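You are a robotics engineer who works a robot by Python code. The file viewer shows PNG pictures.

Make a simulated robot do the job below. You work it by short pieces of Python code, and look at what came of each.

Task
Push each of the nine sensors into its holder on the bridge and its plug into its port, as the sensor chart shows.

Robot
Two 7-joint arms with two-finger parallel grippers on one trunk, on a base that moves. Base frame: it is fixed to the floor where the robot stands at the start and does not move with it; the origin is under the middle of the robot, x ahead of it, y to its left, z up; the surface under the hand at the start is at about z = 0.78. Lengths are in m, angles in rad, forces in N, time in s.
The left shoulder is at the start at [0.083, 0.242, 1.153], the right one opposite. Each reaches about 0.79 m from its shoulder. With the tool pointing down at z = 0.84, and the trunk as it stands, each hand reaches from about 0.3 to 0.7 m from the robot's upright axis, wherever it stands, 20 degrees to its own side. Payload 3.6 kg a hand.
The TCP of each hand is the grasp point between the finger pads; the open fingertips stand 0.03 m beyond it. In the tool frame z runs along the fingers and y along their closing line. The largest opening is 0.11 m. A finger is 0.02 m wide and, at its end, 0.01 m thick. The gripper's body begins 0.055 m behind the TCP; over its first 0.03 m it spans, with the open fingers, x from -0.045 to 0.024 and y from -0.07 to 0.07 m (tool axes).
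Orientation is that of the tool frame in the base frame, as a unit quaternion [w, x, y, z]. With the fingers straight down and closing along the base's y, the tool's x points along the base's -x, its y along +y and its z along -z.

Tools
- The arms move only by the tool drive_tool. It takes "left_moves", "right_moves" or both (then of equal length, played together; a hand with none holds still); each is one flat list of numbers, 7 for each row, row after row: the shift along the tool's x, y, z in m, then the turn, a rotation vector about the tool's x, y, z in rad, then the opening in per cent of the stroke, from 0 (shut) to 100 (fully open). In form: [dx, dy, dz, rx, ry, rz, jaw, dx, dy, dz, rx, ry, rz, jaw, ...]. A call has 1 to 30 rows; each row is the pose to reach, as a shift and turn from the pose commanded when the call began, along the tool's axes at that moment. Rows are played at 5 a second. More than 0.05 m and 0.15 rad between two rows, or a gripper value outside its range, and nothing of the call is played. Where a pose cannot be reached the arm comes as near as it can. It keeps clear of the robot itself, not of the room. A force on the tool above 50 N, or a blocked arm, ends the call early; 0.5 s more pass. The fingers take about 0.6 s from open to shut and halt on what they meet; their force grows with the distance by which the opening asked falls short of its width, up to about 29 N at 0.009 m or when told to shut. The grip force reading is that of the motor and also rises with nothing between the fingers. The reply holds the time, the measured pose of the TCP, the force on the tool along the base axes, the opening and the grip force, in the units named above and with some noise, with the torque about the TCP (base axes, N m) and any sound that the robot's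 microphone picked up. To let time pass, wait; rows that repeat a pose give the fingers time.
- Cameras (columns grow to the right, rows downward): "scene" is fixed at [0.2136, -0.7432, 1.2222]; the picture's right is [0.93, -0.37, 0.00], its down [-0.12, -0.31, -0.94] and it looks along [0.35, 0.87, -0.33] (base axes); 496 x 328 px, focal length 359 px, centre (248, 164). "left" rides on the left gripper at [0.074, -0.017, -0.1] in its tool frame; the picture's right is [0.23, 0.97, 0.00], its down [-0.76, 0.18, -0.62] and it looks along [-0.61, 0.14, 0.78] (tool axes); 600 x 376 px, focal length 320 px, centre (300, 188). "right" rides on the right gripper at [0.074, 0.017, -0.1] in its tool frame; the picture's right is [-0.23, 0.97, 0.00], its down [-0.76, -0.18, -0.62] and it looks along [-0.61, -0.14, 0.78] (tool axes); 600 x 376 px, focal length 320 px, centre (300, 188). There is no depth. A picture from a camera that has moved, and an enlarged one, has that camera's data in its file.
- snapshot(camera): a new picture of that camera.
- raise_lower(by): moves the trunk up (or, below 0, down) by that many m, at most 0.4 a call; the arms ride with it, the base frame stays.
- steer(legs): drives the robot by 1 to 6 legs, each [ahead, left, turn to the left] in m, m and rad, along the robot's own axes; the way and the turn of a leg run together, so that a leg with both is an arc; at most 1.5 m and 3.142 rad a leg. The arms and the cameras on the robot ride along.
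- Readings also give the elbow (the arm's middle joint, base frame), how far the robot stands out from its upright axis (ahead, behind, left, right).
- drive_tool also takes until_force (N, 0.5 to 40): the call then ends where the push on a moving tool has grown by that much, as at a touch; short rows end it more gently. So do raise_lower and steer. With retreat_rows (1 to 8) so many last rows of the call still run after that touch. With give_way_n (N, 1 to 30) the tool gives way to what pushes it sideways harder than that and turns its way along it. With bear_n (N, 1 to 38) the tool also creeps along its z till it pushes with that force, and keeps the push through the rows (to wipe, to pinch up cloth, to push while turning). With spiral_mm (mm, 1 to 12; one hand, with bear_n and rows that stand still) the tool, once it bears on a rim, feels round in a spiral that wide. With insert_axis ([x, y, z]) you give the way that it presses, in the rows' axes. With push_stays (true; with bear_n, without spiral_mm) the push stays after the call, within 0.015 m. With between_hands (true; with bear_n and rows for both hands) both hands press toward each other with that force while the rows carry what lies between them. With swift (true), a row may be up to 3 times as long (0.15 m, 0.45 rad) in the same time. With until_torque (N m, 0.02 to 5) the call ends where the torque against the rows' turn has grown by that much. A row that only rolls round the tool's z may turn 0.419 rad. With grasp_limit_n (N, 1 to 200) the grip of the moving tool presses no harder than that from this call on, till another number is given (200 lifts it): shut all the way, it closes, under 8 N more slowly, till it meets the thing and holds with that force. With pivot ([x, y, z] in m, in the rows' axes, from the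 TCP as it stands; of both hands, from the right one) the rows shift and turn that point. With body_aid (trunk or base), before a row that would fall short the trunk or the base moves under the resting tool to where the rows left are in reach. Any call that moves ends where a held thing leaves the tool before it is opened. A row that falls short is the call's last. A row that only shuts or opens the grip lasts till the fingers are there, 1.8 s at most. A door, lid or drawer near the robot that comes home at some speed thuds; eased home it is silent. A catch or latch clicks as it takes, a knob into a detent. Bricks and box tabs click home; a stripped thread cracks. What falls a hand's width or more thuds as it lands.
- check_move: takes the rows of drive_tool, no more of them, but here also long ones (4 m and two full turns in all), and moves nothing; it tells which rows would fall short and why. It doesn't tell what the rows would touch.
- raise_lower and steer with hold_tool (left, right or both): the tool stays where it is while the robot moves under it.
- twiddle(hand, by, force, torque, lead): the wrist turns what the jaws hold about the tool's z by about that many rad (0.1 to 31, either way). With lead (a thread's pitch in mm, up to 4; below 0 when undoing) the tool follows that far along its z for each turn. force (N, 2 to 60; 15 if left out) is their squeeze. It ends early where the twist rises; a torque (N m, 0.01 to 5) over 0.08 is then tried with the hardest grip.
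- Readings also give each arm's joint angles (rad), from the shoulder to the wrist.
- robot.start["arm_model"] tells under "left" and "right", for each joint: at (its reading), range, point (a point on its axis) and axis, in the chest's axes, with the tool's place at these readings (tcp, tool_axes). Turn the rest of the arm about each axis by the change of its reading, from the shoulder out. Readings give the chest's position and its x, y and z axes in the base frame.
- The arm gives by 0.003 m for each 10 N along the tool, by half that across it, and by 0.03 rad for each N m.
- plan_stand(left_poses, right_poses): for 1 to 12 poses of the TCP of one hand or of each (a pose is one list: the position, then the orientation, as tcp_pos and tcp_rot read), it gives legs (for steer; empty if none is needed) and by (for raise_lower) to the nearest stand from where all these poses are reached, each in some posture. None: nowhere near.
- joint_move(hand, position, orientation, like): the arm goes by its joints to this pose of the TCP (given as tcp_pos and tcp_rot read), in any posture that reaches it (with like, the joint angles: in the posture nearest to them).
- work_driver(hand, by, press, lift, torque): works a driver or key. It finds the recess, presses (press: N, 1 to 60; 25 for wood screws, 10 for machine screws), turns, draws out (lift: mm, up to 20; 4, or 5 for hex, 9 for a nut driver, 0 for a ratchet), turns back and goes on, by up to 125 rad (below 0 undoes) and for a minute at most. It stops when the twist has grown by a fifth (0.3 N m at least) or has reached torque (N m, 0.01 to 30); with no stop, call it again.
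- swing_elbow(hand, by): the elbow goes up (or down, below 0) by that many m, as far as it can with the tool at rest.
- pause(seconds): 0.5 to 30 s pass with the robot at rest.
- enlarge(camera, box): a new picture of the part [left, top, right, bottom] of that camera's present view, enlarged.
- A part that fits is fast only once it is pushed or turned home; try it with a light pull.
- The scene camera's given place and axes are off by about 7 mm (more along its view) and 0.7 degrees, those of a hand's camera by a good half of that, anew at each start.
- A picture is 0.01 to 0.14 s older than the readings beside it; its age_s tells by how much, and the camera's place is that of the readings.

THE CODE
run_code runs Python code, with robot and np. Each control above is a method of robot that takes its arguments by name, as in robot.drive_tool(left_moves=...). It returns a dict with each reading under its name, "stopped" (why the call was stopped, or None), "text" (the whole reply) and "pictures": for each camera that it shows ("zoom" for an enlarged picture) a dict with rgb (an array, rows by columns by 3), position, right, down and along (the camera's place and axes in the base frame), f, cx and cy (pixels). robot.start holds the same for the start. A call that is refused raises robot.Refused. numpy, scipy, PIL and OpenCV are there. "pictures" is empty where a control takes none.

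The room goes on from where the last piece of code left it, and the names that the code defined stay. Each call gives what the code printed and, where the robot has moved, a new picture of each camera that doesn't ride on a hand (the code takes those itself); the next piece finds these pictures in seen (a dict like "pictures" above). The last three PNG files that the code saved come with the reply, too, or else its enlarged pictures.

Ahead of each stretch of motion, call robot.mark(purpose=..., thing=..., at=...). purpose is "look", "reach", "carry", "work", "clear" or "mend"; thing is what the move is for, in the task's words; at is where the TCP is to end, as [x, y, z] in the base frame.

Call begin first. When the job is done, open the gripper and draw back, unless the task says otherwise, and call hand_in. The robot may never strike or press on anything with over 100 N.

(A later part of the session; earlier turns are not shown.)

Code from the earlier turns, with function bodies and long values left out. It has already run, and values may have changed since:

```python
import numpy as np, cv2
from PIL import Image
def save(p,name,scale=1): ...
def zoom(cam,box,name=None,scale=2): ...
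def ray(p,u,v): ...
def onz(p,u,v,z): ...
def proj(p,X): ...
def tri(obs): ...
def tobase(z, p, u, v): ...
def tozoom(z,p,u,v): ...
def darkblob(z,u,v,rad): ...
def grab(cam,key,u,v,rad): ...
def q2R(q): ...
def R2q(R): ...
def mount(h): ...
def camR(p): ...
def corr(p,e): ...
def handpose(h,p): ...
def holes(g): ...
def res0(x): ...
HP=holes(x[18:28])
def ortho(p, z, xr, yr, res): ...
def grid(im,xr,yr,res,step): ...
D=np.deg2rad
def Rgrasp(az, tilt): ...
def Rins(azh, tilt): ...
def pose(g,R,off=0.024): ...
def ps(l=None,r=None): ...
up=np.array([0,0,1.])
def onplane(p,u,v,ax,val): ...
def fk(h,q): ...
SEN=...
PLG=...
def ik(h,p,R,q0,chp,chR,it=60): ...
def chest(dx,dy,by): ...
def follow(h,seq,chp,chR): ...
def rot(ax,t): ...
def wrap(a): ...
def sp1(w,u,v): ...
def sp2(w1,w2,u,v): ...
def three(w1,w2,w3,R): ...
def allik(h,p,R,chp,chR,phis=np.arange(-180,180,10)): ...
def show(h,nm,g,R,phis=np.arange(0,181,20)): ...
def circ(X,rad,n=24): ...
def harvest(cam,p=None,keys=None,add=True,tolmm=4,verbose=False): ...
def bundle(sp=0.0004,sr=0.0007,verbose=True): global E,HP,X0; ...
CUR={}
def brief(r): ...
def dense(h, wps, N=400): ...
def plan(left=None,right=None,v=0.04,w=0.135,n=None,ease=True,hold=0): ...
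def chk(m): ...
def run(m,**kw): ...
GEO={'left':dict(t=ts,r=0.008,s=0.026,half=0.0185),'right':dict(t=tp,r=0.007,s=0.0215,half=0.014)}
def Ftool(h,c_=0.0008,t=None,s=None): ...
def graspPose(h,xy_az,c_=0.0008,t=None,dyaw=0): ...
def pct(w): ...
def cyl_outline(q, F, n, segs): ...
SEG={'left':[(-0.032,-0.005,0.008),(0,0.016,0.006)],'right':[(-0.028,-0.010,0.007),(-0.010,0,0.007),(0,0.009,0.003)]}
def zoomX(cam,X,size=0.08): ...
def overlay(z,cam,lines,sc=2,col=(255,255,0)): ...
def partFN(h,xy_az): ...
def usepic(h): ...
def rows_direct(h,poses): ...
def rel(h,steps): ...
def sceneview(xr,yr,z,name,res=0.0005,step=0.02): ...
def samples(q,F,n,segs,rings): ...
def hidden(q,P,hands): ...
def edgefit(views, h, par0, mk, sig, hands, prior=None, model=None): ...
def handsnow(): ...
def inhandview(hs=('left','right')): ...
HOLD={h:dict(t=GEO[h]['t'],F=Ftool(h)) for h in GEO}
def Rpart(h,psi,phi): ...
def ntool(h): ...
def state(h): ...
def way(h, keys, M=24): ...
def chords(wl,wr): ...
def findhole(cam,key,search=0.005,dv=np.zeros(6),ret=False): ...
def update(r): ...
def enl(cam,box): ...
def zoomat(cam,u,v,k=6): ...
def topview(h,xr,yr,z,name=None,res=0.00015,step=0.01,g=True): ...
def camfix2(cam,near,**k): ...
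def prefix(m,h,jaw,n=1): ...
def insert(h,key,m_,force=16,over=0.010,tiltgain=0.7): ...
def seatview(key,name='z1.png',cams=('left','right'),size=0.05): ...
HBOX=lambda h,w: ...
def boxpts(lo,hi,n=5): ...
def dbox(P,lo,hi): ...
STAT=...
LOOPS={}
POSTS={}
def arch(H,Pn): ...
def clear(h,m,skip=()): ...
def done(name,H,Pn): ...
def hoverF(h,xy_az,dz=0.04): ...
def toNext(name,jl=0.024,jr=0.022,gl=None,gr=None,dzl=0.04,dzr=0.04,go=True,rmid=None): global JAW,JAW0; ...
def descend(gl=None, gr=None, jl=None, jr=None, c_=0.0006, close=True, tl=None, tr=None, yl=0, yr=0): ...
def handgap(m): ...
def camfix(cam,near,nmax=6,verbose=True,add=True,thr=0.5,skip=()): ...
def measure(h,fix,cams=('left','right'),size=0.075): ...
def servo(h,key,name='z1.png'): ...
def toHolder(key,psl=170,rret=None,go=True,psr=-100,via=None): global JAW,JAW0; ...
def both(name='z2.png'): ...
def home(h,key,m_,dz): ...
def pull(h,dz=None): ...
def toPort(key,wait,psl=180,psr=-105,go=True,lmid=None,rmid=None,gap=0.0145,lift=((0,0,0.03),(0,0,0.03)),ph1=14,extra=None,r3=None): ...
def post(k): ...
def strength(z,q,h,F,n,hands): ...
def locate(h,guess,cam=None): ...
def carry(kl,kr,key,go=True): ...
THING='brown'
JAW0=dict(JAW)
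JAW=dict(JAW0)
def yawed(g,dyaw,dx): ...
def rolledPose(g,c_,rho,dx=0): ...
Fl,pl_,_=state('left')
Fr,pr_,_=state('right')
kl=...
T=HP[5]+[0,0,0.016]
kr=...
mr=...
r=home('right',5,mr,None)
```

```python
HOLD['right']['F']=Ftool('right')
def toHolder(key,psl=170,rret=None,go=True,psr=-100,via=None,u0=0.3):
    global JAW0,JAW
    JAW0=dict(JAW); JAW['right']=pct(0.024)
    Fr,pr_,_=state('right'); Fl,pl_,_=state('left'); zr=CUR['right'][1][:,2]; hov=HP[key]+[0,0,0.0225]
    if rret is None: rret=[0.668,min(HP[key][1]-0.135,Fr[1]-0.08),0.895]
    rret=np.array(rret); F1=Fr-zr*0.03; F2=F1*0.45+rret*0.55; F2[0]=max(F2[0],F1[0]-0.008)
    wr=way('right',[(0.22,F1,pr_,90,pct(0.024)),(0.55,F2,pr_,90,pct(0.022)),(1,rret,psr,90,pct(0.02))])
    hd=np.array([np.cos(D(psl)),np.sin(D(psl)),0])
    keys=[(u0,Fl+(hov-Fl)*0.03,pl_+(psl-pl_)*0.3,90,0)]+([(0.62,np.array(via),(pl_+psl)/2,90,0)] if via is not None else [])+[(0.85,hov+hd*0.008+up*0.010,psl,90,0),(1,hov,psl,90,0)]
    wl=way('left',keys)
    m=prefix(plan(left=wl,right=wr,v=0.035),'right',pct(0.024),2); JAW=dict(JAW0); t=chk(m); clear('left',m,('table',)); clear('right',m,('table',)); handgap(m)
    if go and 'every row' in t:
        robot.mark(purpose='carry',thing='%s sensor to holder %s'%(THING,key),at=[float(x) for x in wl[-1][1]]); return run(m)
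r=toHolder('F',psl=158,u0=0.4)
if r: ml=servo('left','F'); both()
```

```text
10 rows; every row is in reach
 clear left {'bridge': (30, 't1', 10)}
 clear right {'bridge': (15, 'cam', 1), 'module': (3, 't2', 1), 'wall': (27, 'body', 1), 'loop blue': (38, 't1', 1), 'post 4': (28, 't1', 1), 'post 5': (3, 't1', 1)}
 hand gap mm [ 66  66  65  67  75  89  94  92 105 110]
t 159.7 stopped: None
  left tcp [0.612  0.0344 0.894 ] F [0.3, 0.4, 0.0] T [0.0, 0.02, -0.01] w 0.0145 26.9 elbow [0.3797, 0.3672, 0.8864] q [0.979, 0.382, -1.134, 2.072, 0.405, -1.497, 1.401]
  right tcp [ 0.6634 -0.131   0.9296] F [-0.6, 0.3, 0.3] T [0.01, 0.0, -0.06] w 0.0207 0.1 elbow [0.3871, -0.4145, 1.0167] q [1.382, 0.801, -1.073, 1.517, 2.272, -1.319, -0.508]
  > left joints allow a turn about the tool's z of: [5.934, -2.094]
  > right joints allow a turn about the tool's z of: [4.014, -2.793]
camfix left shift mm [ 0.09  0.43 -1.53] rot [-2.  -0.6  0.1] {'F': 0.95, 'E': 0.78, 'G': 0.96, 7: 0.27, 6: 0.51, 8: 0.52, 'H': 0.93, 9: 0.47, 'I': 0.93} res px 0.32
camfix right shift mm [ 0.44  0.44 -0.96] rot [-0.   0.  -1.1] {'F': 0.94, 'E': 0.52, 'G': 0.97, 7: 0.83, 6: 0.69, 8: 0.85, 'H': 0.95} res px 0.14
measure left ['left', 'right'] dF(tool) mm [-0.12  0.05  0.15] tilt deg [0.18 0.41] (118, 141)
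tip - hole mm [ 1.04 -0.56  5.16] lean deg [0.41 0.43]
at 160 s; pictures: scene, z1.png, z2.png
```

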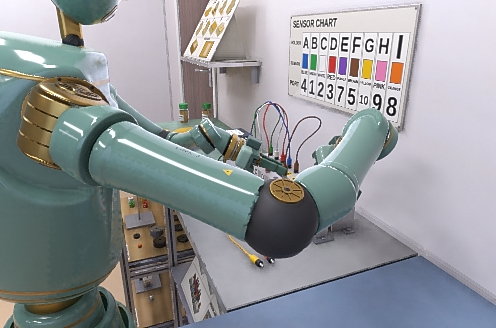

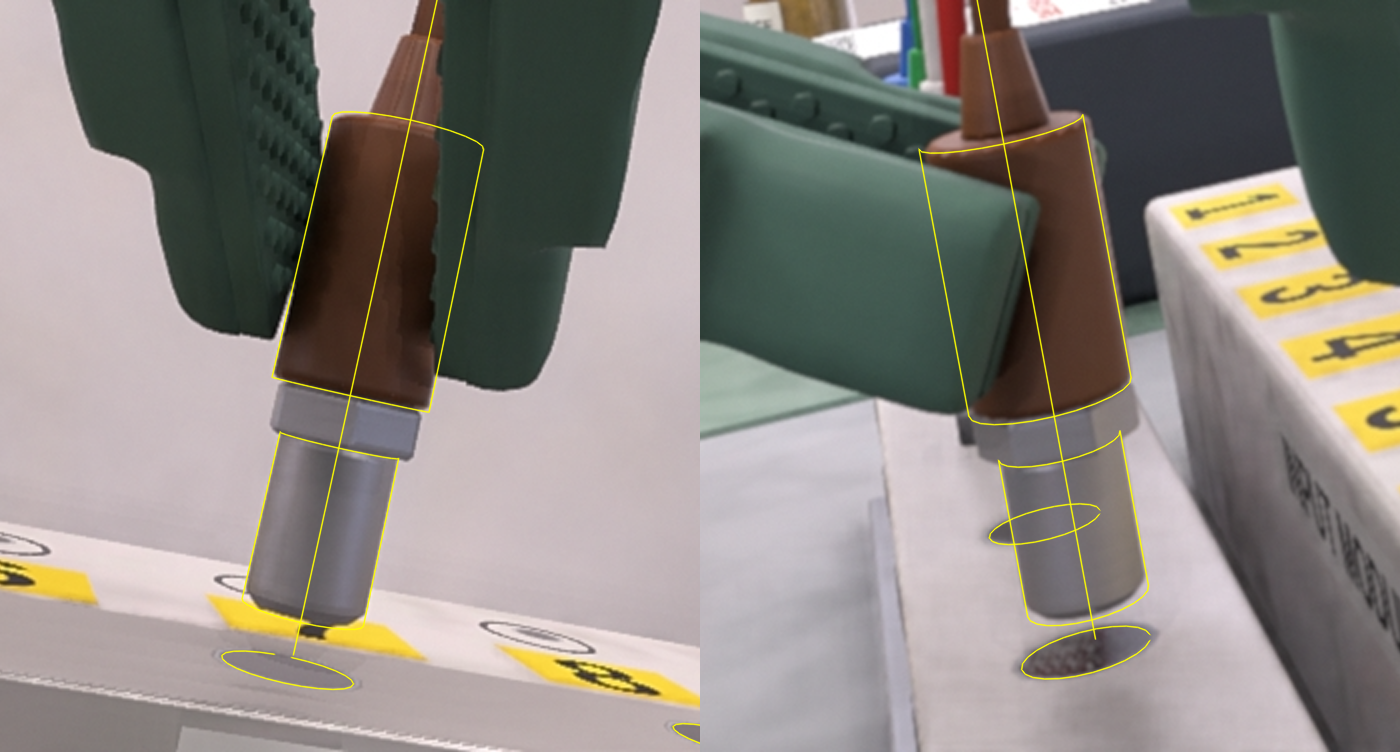

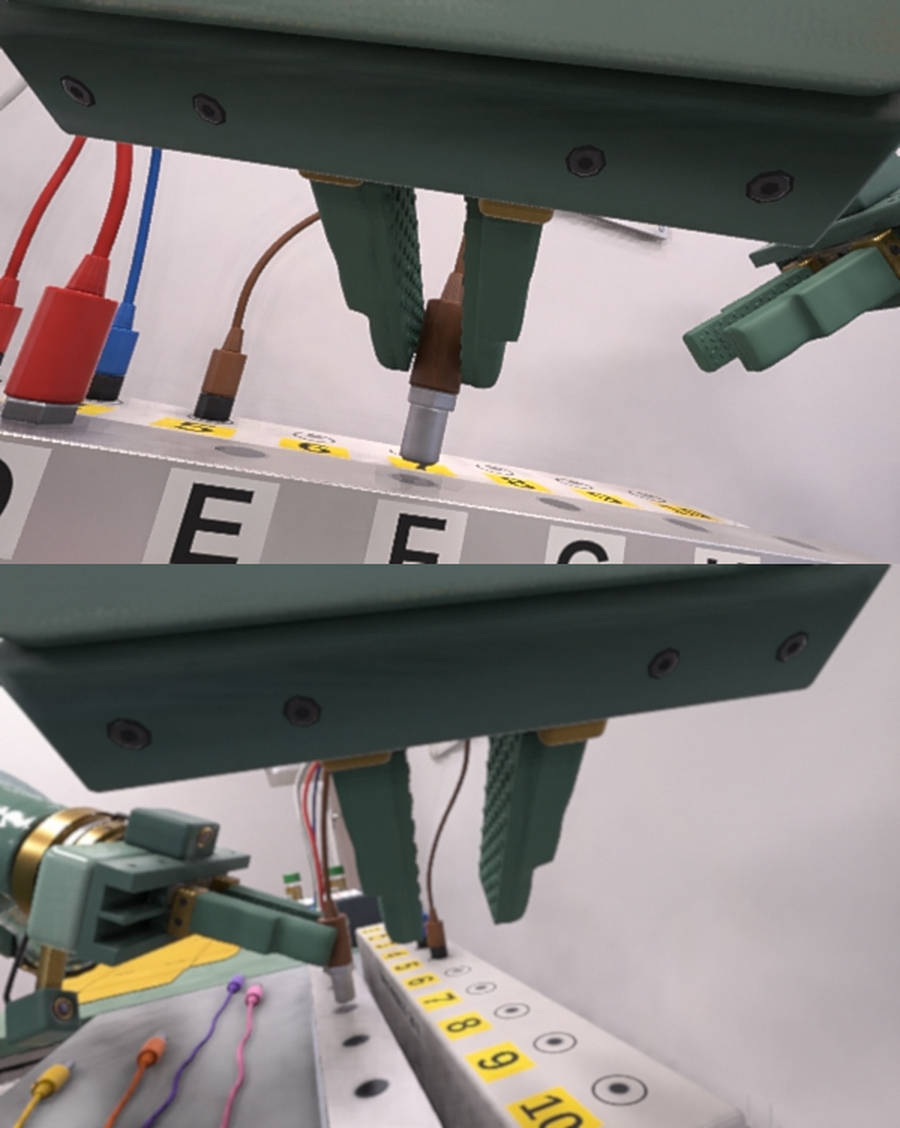

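```python
r=home('left','F',ml,None)
```

```text
t 163.0 stopped: stopped in row 14 (left hand): the force on the tool changed by as much as was asked; the commanded pose now lies on the row's line, as far along as the tool got
  left tcp [0.6097 0.0352 0.8727] F [-1.4, -2.7, 1.8] T [-0.13, -0.05, -0.05] w 0.0145 27.0 elbow [0.3685, 0.3675, 0.8828] q [0.949, 0.405, -1.164, 2.044, 0.33, -1.408, 1.414]
  right tcp [ 0.6629 -0.1302  0.9295] F [-0.7, 1.1, -0.1] T [0.01, 0.02, 0.03] w 0.0207 0.0 elbow [0.3871, -0.4145, 1.0167] q [1.382, 0.801, -1.073, 1.515, 2.272, -1.321, -0.508]
  > left joints allow a turn about the tool's z of: [5.934, -2.094]
  > heard: snap
  > stopped in row 14 (left hand): the force on the tool changed by as much as was asked; the commanded pose now lies on the row's line, as far along as the tool got
went 21.3 of 21.2 mm
t 164.3 stopped: stopped in row 4 (left hand): the force on the tool changed by as much as was asked; the commanded pose now lies on the row's line, as far along as the tool got
  left tcp [0.6106 0.0355 0.8725] F [1.1, -2.5, -0.7] T [-0.14, -0.01, -0.09] w 0.0145 26.5 elbow [0.3705, 0.3684, 0.8818] q [0.948, 0.396, -1.159, 2.042, 0.34, -1.429, 1.41]
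  right tcp [ 0.6634 -0.1304  0.9291] F [0.5, 0.2, 0.9] T [0.01, -0.03, 0.03] w 0.0207 0.1 elbow [0.3871, -0.4145, 1.0167] q [1.382, 0.801, -1.073, 1.515, 2.272, -1.321, -0.508]
  > left joints allow a turn about the tool's z of: [5.934, -2.094]
  > stopped in row 4 (left hand): the force on the tool changed by as much as was asked; the commanded pose now lies on the row's line, as far along as the tool got
pull: rose -0.2 mm held
at 164 s; pictures: scene, z1.png, z2.png
```

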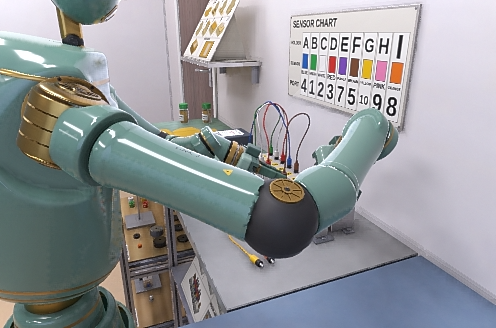

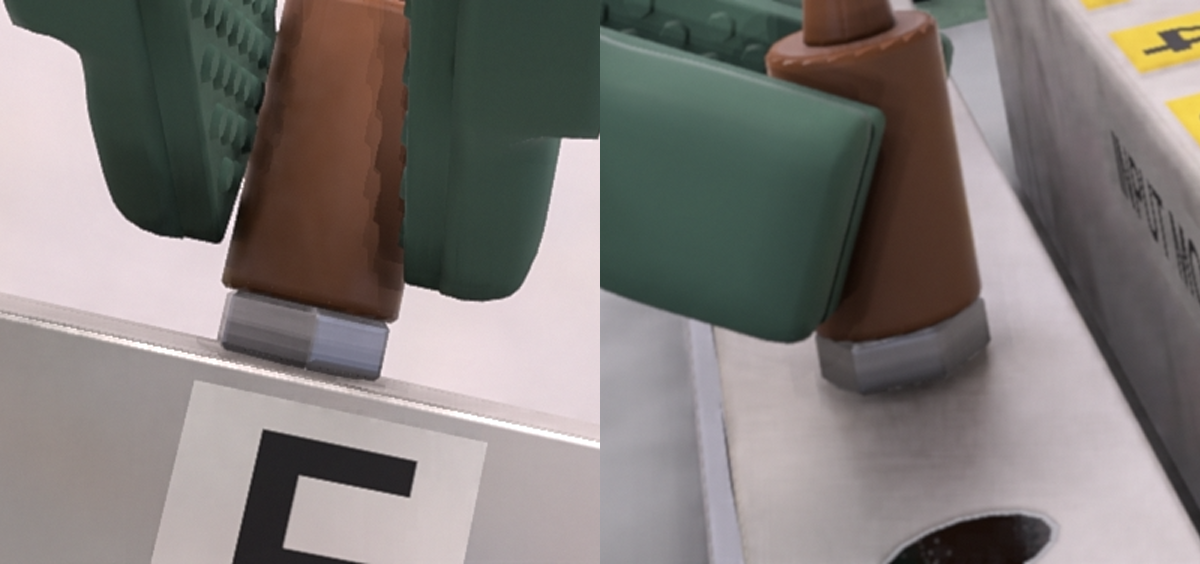

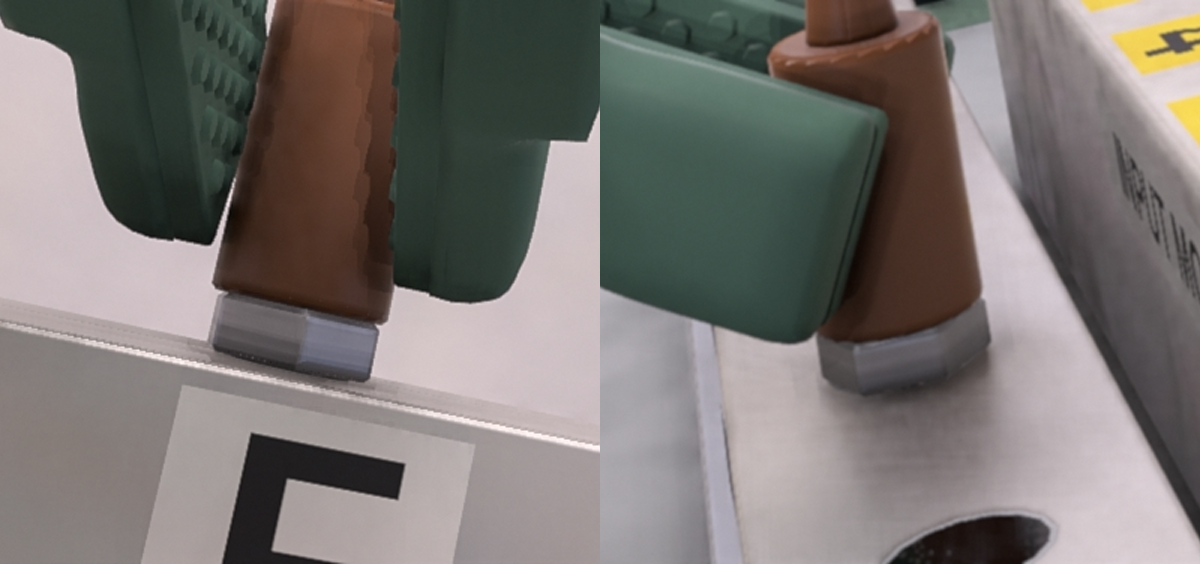

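```python
done('brown','F',5)
HOLD['left']['F']=Ftool('left')
import inspect
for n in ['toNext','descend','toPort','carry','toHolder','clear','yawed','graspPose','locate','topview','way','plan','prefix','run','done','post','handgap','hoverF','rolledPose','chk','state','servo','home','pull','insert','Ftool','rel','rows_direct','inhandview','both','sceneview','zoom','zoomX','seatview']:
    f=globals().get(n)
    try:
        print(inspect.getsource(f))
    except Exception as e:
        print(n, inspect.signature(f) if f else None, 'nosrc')
print(SEN);print(PLG)
```

```text
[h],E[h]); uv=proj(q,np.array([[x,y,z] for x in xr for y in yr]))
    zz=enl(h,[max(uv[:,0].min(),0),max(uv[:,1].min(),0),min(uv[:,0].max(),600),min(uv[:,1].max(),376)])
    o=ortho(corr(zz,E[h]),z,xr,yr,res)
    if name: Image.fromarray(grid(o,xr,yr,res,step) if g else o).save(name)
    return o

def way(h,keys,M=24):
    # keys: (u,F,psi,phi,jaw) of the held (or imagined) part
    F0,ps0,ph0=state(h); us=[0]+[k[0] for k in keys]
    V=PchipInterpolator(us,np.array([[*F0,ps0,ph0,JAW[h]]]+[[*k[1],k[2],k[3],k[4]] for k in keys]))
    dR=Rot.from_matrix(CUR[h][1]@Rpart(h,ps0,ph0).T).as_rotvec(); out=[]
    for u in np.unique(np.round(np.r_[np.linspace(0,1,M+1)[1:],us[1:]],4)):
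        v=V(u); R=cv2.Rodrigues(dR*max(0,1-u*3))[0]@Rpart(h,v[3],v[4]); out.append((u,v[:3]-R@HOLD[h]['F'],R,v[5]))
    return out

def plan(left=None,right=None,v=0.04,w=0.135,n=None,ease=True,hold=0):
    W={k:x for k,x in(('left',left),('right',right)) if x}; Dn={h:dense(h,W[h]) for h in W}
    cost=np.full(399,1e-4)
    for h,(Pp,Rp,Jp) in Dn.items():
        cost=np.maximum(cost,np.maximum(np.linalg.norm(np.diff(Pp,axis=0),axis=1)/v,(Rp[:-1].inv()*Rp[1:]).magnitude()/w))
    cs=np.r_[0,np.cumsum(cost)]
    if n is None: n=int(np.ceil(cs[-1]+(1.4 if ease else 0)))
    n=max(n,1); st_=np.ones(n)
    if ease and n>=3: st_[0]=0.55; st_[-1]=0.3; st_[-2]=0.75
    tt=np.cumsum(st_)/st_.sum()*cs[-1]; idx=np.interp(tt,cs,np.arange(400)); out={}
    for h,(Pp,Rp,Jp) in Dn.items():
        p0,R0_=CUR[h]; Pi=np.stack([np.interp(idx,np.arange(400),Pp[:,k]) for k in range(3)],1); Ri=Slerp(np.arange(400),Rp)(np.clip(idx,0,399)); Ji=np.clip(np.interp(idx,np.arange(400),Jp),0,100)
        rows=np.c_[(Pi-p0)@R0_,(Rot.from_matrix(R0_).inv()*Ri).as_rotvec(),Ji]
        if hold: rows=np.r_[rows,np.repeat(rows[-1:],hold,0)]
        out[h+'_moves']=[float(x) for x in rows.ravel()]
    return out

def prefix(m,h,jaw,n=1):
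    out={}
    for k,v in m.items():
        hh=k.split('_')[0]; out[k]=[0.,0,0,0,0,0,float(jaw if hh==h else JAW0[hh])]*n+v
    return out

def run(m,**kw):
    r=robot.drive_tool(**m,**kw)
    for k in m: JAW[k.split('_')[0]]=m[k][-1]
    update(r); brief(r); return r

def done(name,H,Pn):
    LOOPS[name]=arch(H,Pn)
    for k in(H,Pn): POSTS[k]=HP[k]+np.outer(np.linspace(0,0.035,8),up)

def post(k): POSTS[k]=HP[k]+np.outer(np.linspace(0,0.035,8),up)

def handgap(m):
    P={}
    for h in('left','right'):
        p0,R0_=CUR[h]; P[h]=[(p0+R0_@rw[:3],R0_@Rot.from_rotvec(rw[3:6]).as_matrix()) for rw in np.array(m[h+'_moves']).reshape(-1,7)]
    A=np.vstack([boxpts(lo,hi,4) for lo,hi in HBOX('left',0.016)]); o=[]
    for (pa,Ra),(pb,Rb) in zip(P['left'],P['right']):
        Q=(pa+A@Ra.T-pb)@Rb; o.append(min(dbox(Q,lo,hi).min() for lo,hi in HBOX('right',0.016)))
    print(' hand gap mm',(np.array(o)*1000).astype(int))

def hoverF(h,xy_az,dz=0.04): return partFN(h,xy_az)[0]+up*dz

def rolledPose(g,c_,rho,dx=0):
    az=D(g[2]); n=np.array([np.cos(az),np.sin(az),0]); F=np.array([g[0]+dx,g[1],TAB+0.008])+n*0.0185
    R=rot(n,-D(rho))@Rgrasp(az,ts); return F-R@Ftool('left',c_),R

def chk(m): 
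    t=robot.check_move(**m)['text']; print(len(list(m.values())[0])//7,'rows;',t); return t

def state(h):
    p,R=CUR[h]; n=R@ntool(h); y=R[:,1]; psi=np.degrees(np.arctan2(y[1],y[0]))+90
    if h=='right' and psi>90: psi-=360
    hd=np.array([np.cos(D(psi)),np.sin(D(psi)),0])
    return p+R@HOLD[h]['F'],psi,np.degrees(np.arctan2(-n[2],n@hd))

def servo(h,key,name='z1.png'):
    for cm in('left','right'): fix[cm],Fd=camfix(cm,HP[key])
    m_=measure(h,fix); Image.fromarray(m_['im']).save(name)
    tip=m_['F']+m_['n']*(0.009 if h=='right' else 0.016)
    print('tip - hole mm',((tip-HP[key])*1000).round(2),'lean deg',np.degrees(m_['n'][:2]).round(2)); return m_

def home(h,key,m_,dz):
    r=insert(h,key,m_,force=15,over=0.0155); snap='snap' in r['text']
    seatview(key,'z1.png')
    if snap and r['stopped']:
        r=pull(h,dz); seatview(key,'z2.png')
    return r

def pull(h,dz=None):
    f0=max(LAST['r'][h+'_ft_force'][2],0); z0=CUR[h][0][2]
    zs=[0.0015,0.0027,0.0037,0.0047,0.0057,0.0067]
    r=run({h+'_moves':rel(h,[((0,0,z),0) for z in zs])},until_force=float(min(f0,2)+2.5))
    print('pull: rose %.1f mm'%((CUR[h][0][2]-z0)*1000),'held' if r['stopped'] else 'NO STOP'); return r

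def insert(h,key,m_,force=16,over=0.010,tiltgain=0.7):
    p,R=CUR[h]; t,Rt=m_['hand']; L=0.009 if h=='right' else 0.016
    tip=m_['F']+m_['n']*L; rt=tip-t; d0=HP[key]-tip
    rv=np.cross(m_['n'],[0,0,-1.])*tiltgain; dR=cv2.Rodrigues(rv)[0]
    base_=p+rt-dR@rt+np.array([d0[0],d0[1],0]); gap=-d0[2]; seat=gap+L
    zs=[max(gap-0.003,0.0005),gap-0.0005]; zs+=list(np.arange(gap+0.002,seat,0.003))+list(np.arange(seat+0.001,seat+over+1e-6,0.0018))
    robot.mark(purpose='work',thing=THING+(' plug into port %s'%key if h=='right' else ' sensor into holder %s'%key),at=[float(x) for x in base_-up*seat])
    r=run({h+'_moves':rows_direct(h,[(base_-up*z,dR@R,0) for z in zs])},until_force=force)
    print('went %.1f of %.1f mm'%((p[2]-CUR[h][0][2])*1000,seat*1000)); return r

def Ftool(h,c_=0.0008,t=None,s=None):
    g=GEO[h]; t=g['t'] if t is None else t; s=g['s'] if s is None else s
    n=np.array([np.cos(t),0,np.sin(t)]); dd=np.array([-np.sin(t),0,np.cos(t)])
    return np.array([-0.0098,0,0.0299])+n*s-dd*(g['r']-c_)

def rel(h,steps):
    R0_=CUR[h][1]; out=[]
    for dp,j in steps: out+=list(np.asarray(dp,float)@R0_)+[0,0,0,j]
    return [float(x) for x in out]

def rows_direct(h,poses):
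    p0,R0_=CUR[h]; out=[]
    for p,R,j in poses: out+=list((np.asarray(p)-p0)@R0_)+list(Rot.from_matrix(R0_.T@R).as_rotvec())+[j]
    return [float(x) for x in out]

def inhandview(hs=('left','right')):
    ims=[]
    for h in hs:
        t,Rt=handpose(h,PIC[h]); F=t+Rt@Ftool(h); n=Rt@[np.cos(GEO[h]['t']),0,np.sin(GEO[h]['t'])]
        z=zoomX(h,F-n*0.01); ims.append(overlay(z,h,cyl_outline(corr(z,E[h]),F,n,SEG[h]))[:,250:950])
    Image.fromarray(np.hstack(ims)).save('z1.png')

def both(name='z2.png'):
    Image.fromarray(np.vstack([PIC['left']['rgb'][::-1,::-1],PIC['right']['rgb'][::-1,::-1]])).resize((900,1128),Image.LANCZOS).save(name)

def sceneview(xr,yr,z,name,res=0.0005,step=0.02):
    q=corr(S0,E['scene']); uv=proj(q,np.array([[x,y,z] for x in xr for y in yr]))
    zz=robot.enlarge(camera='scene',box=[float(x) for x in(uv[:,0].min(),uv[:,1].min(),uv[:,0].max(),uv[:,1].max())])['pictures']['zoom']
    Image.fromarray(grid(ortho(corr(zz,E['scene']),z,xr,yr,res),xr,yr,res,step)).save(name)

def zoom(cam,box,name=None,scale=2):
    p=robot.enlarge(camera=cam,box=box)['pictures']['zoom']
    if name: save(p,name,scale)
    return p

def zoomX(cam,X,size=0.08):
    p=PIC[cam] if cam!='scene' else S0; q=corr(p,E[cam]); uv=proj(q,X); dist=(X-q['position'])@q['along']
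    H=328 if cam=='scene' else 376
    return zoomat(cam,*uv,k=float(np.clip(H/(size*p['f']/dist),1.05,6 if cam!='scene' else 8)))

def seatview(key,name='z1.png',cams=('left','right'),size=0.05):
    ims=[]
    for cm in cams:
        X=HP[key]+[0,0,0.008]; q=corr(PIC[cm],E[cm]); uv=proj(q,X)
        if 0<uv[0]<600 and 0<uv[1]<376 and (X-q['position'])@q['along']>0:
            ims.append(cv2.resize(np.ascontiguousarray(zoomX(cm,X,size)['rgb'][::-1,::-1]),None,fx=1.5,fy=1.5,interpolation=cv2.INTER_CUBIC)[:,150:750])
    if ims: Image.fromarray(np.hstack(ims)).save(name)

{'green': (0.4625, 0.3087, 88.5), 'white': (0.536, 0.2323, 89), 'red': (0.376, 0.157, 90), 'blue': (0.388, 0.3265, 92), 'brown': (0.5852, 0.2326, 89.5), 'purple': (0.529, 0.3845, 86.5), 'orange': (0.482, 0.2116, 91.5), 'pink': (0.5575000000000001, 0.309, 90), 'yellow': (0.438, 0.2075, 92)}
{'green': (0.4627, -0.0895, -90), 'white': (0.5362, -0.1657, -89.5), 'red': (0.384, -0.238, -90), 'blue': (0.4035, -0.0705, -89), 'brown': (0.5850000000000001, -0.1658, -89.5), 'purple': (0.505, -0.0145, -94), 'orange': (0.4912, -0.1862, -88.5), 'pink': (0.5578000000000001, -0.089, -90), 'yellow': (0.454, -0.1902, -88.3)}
at 164 s; pictures: none, as the robot has not moved
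```

```python
print(GEO, SEG); print(HOLD); print(JAW,JAW0); print(state('left'),state('right')); print({k:np.round(v,4).tolist() for k,v in HP.items()}); print(LOOPS.keys(), POSTS.keys(), STAT.keys() if hasattr(STAT,'keys') else type(STAT))
```

```text
{'left': {'t': np.float64(0.4363323129985824), 'r': 0.008, 's': 0.026, 'half': 0.0185}, 'right': {'t': np.float64(0.6981317007977318), 'r': 0.007, 's': 0.0215, 'half': 0.014}} {'left': [(-0.032, -0.005, 0.008), (0, 0.016, 0.006)], 'right': [(-0.028, -0.01, 0.007), (-0.01, 0, 0.007), (0, 0.009, 0.003)]}
{'left': {'t': np.float64(0.4363323129985824), 'F': array([0.0168, 0.    , 0.0344])}, 'right': {'t': np.float64(0.6981317007977318), 'F': array([0.0107, 0.    , 0.039 ])}}
{'left': 0.0, 'right': 18.18181818181818} {'left': 0.0, 'right': 0.0}
(array([0.6328, 0.0263, 0.8427]), np.float64(157.97630944677678), np.float64(89.87217834310086)) (array([ 0.6675, -0.1078,  0.8958]), np.float64(-99.9779365983303), np.float64(89.77539433783824))
{'A': [0.6356, 0.2655, 0.8419], 'B': [0.6357, 0.2176, 0.8419], 'C': [0.6357, 0.1696, 0.8419], 'D': [0.6357, 0.1216, 0.8419], 'E': [0.6358, 0.0736, 0.8419], 'F': [0.6358, 0.0256, 0.8419], 'G': [0.6358, -0.0224, 0.8419], 'H': [0.6359, -0.0704, 0.8419], 'I': [0.6359, -0.1183, 0.8419], 1: [0.7127, 0.2626, 0.8379], 2: [0.7127, 0.2207, 0.8379], 3: [0.7127, 0.1787, 0.8379], 4: [0.7128, 0.1367, 0.8379], 5: [0.7128, 0.0947, 0.8379], 6: [0.7128, 0.0527, 0.8379], 7: [0.7128, 0.0107, 0.8379], 8: [0.7129, -0.0313, 0.8379], 9: [0.7129, -0.0733, 0.8379], 10: [0.7129, -0.1153, 0.8379]}
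dict_keys(['green', 'white', 'red', 'blue', 'brown']) dict_keys(['B', 1, 2, 'C', 3, 'D', 4, 'A', 5, 'F']) dict_keys(['bridge', 'module', 'wall', 'table', 'plate'])
at 164 s; pictures: none, as the robot has not moved
```

```python
both('z1.png')
S0=robot.snapshot(camera='scene')['pictures']['scene']
zoom('scene',[200,90,400,290],'z2.png',2);
```

```text
at 164 s; pictures: z1.png, z2.png
```

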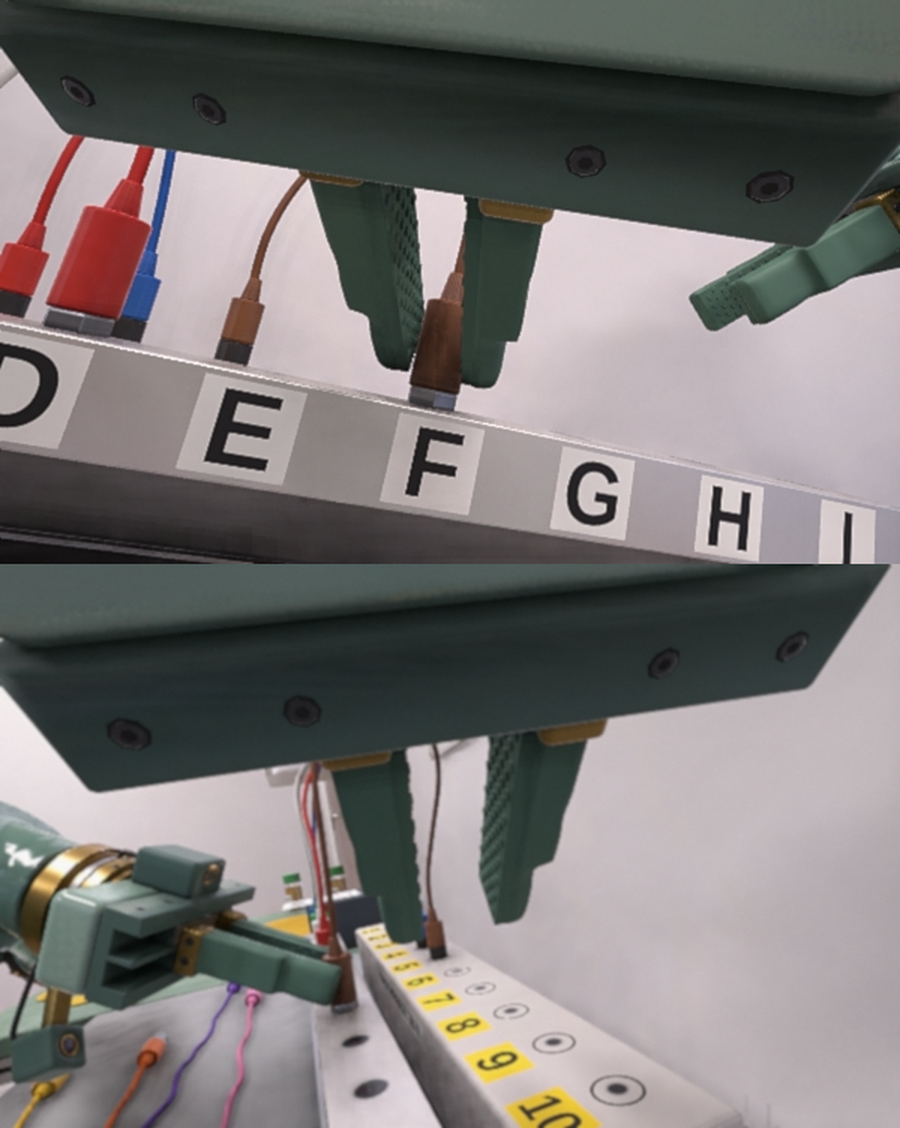

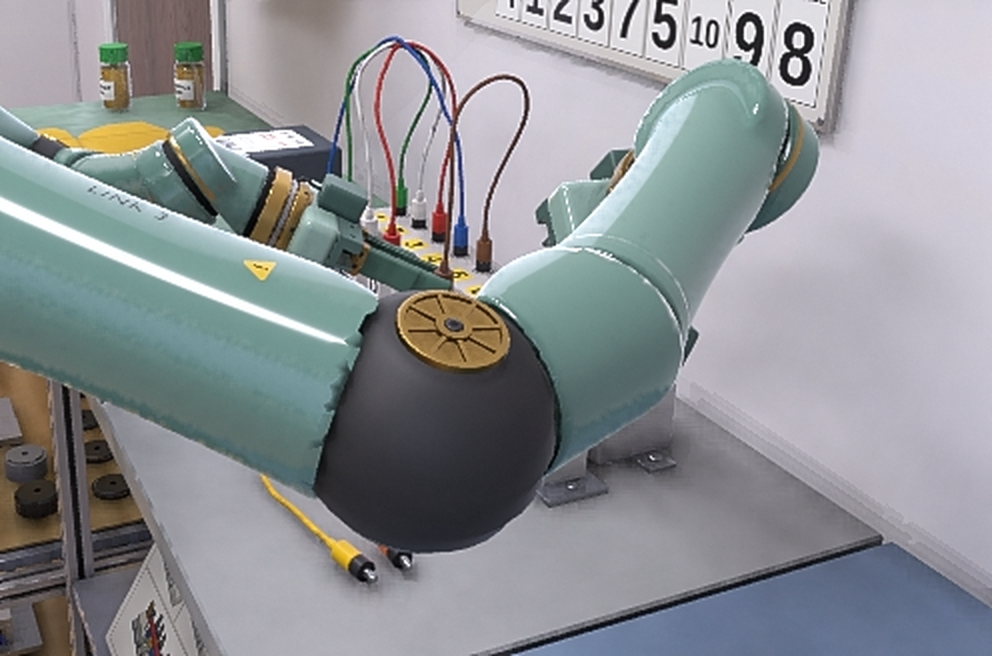

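```python
SEN['yellow']=(0.414,0.2075,94); PLG['yellow']=(0.464,-0.185,-80)
THING='purple'
toNext('purple',jl=0.024,jr=0.019,go=False)
```

```text
20 rows; every row is in reach
 clear left {'bridge': (8, 't1', 1), 'module': (33, 't1', 1), 'loop white': (37, 't1', 7), 'loop red': (34, 't1', 6), 'loop blue': (35, 'body', 10), 'loop brown': (15, 't1', 1), 'post B': (36, 't1', 9), 'post C': (33, 't1', 7), 'post D': (30, 't1', 6), 'post F': (4, 't1', 1)}
 clear right {}
wrist gap 0.16928882530986783
at 164 s; pictures: scene
```

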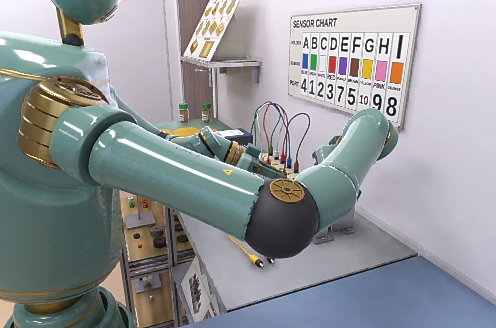

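```python
r=toNext('purple',jl=0.024,jr=0.019)
gl,i1=locate('left',SEN['purple']); gr,i2=locate('right',PLG['purple'])
Image.fromarray(np.hstack([i1,i2])).save('z1.png')
topview('right',(0.46,0.57),(-0.06,0.04),0.782,'z2.png',0.00012,0.01)
both('z3.png')
```

```text
20 rows; every row is in reach
 clear left {'bridge': (8, 't1', 1), 'module': (33, 't1', 1), 'loop white': (37, 't1', 7), 'loop red': (34, 't1', 6), 'loop blue': (35, 'body', 10), 'loop brown': (15, 't1', 1), 'post B': (36, 't1', 9), 'post C': (33, 't1', 7), 'post D': (30, 't1', 6), 'post F': (4, 't1', 1)}
 clear right {}
wrist gap 0.16928882530986783
t 169.3 stopped: None
  left tcp [0.5289 0.3738 0.853 ] F [-0.4, -0.7, -0.8] T [-0.03, 0.01, 0.0] w 0.0249 0.1 elbow [0.3502, 0.5219, 1.0441] q [1.48, 1.011, -1.428, 2.032, 2.011, -2.405, 0.258]
  right tcp [0.5074 0.0049 0.8502] F [0.1, 0.7, 0.5] T [-0.04, -0.03, 0.0] w 0.0198 0.1 elbow [0.4689, -0.1259, 1.1291] q [1.955, -0.188, -2.093, 1.41, 2.601, -2.19, 0.764]
  > left joints allow a turn about the tool's z of: [3.491, -2.793]
  > right joints allow a turn about the tool's z of: [2.618, -4.189]
locate left [ 0.5288  0.3817 86.8996] (71, 75)
locate right [  0.5045  -0.0141 -94.0478] (46, 54)
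at 169 s; pictures: scene, z1.png, z2.png, z3.png
```

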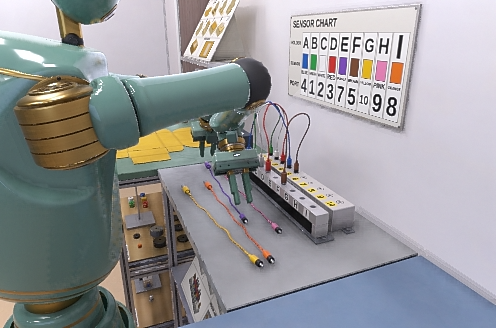

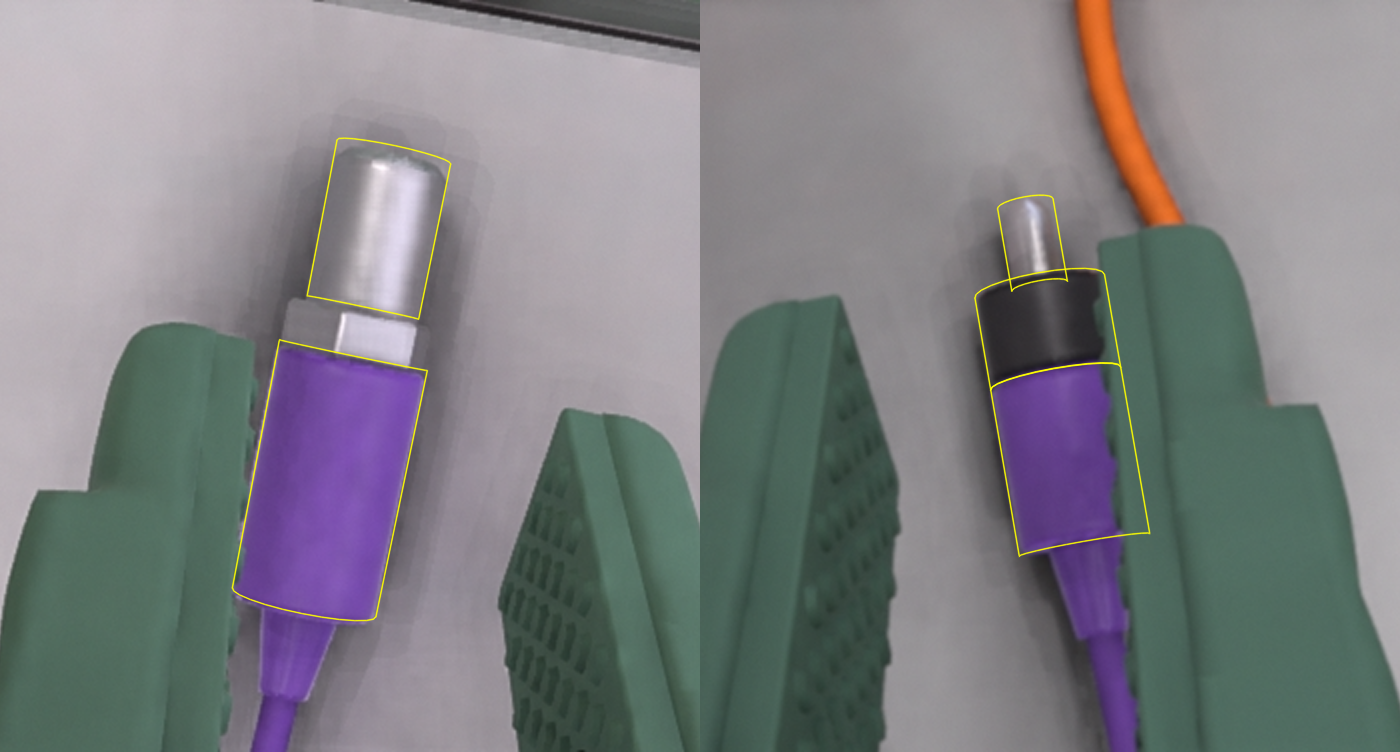

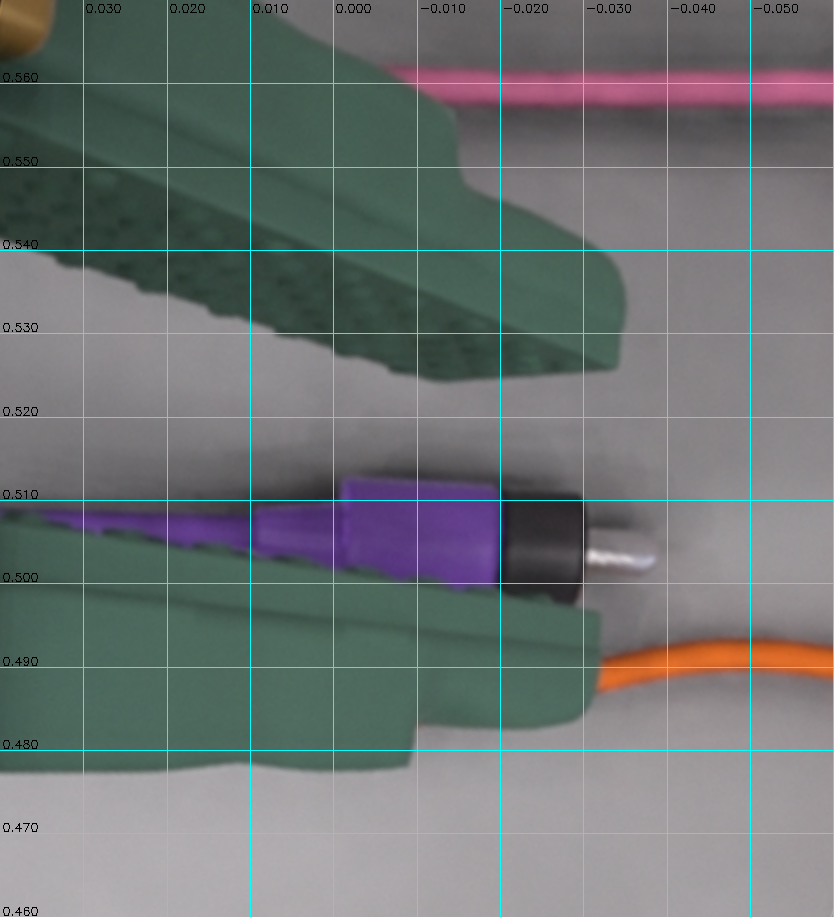

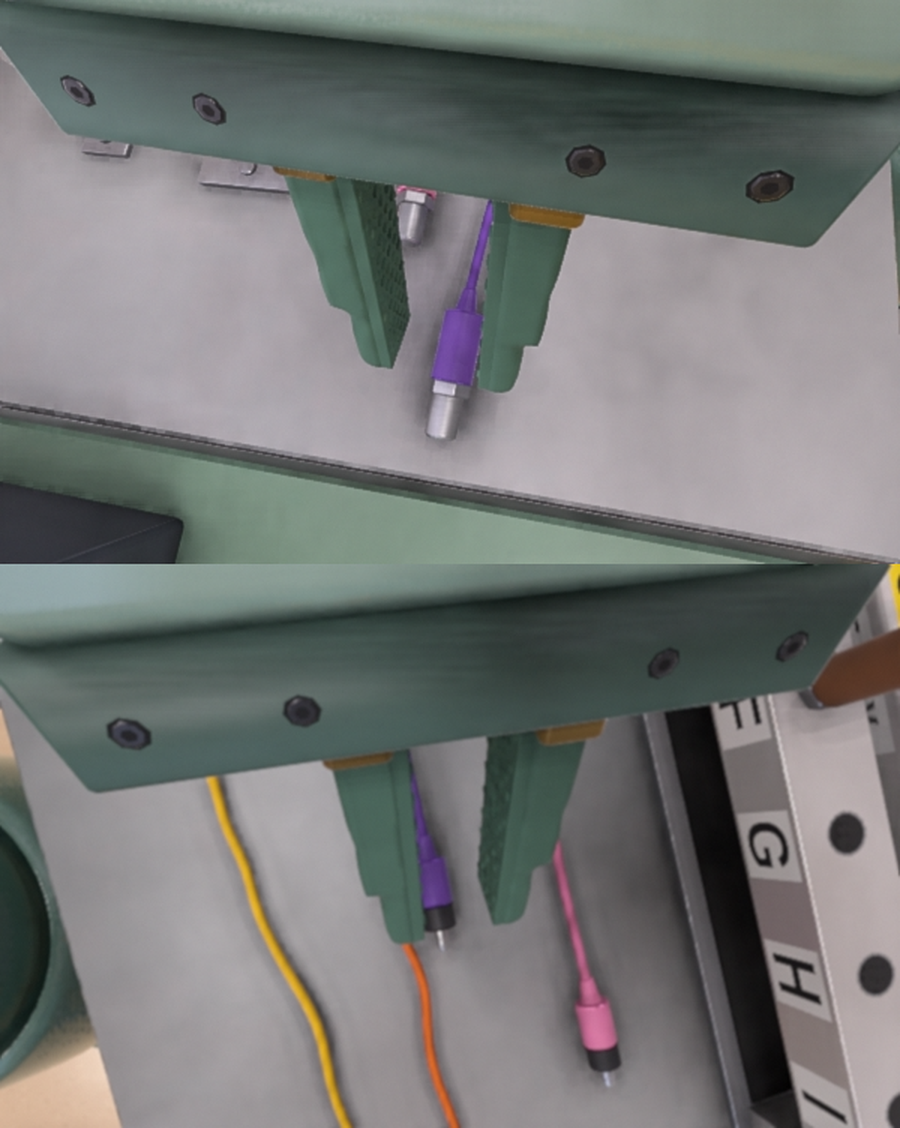

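```python
S0=robot.snapshot(camera='scene')['pictures']['scene']
sceneview((0.44,0.58),(-0.07,0.12),0.782,'z1.png',0.00018,0.01)
z=zoomX('scene',np.array([0.50,0.0,0.785]),0.12); save(z,'z2.png',2)
```

```text
at 169 s; pictures: z1.png, z2.png
```

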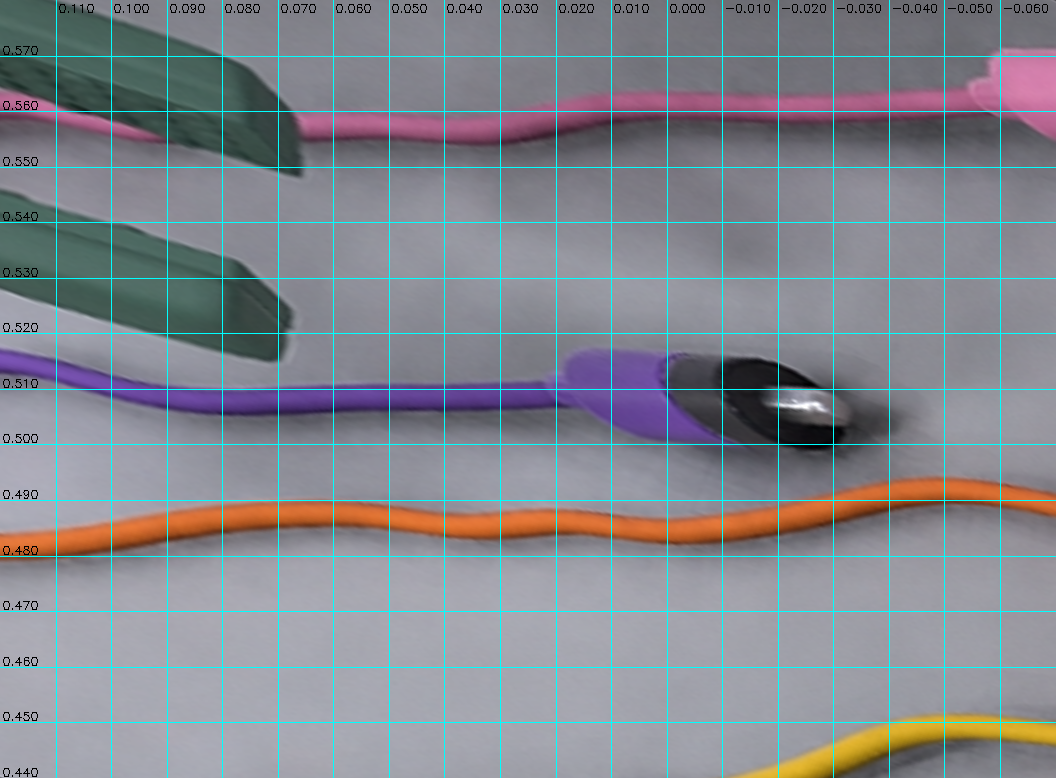

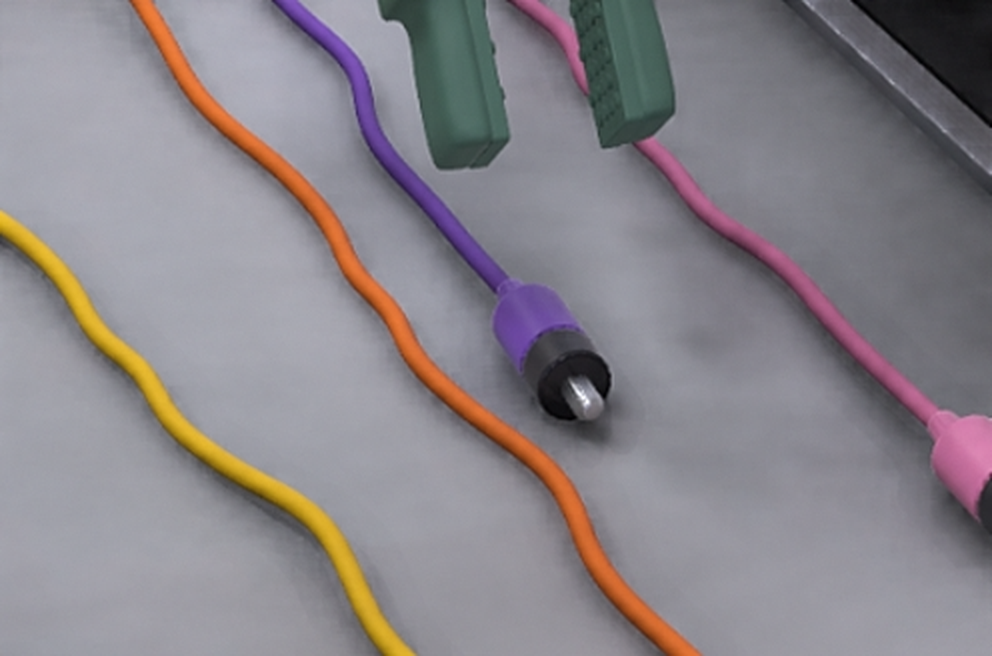

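```python
pl_,Rl=graspPose('left',gl,0.0008); pr_,Rr=graspPose('right',gr,0.0008)
ex=np.array([-np.sin(D(gr[2])),np.cos(D(gr[2])),0]); print(ex)
hl=CUR['left'][0][2]-pl_[2]; hr=CUR['right'][0][2]-pr_[2]
seq=[(0.68*hr,0.0014),(0.36*hr,0.0014),(0.008,0.0014),(0.0045,0.0018),(0.003,0.0042),(0.001,0.0054),(0,0.0054)]
m={'left_moves':rows_direct('left',[(pl_+up*z*hl/hr,Rl,JAW['left']) for z,_ in seq]),
   'right_moves':rows_direct('right',[(pr_+up*z+ex*d,Rr,JAW['right']) for z,d in seq])}
chk(m); clear('left',m,('table',)); clear('right',m,('table',))
robot.mark(purpose='reach',thing='purple sensor and its plug',at=[float(x) for x in pl_])
r=run(m)
ok=max(r['left_ft_force'][2],r['right_ft_force'][2])<4.5
if ok: r=run({h+'_moves':rel(h,[((0,0,0),pct(2*GEO[h]['r']+0.001)),((0,0,0),0),((0,0,0),0)]) for h in('left','right')})
else: print('BEARS'); run({h+'_moves':rel(h,[((0,0,0.006),JAW[h])]) for h in('left','right') if r[h+'_ft_force'][2]>4.5})
inhandview()
```

```text
[ 0.9975 -0.0706  0.    ]
7 rows; every row is in reach
 clear left {'bridge': (39, 'body', 7)}
 clear right {}
t 171.2 stopped: None
  left tcp [0.5292 0.3702 0.8121] F [0.2, -0.3, -0.6] T [-0.02, -0.02, 0.01] w 0.0249 0.0 elbow [0.3433, 0.5151, 1.0219] q [1.368, 0.981, -1.417, 1.988, 1.857, -2.313, 0.206]
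  right tcp [0.5091 0.0043 0.8092] F [0.3, 0.7, 0.5] T [0.01, 0.03, 0.03] w 0.0198 0.1 elbow [0.467, -0.1213, 1.0967] q [1.847, -0.204, -2.122, 1.34, 2.498, -2.154, 0.737]
  > left joints allow a turn about the tool's z of: [3.316, -2.793]
  > right joints allow a turn about the tool's z of: [2.618, -4.189]
t 172.9 stopped: None
  left tcp [0.5284 0.3711 0.8122] F [0.6, 0.1, 1.3] T [-0.04, -0.04, -0.03] w 0.0147 29.1 elbow [0.3444, 0.5161, 1.021] q [1.367, 0.983, -1.415, 1.99, 1.855, -2.309, 0.204]
  right tcp [0.5109 0.005  0.8093] F [0.2, 0.3, 0.7] T [0.03, 0.0, -0.03] w 0.0127 28.1 elbow [0.468, -0.1202, 1.0989] q [1.847, -0.213, -2.128, 1.326, 2.51, -2.162, 0.733]
  > left joints allow a turn about the tool's z of: [3.316, -2.793]
  > right joints allow a turn about the tool's z of: [2.618, -4.189]
at 173 s; pictures: scene, z1.png
```

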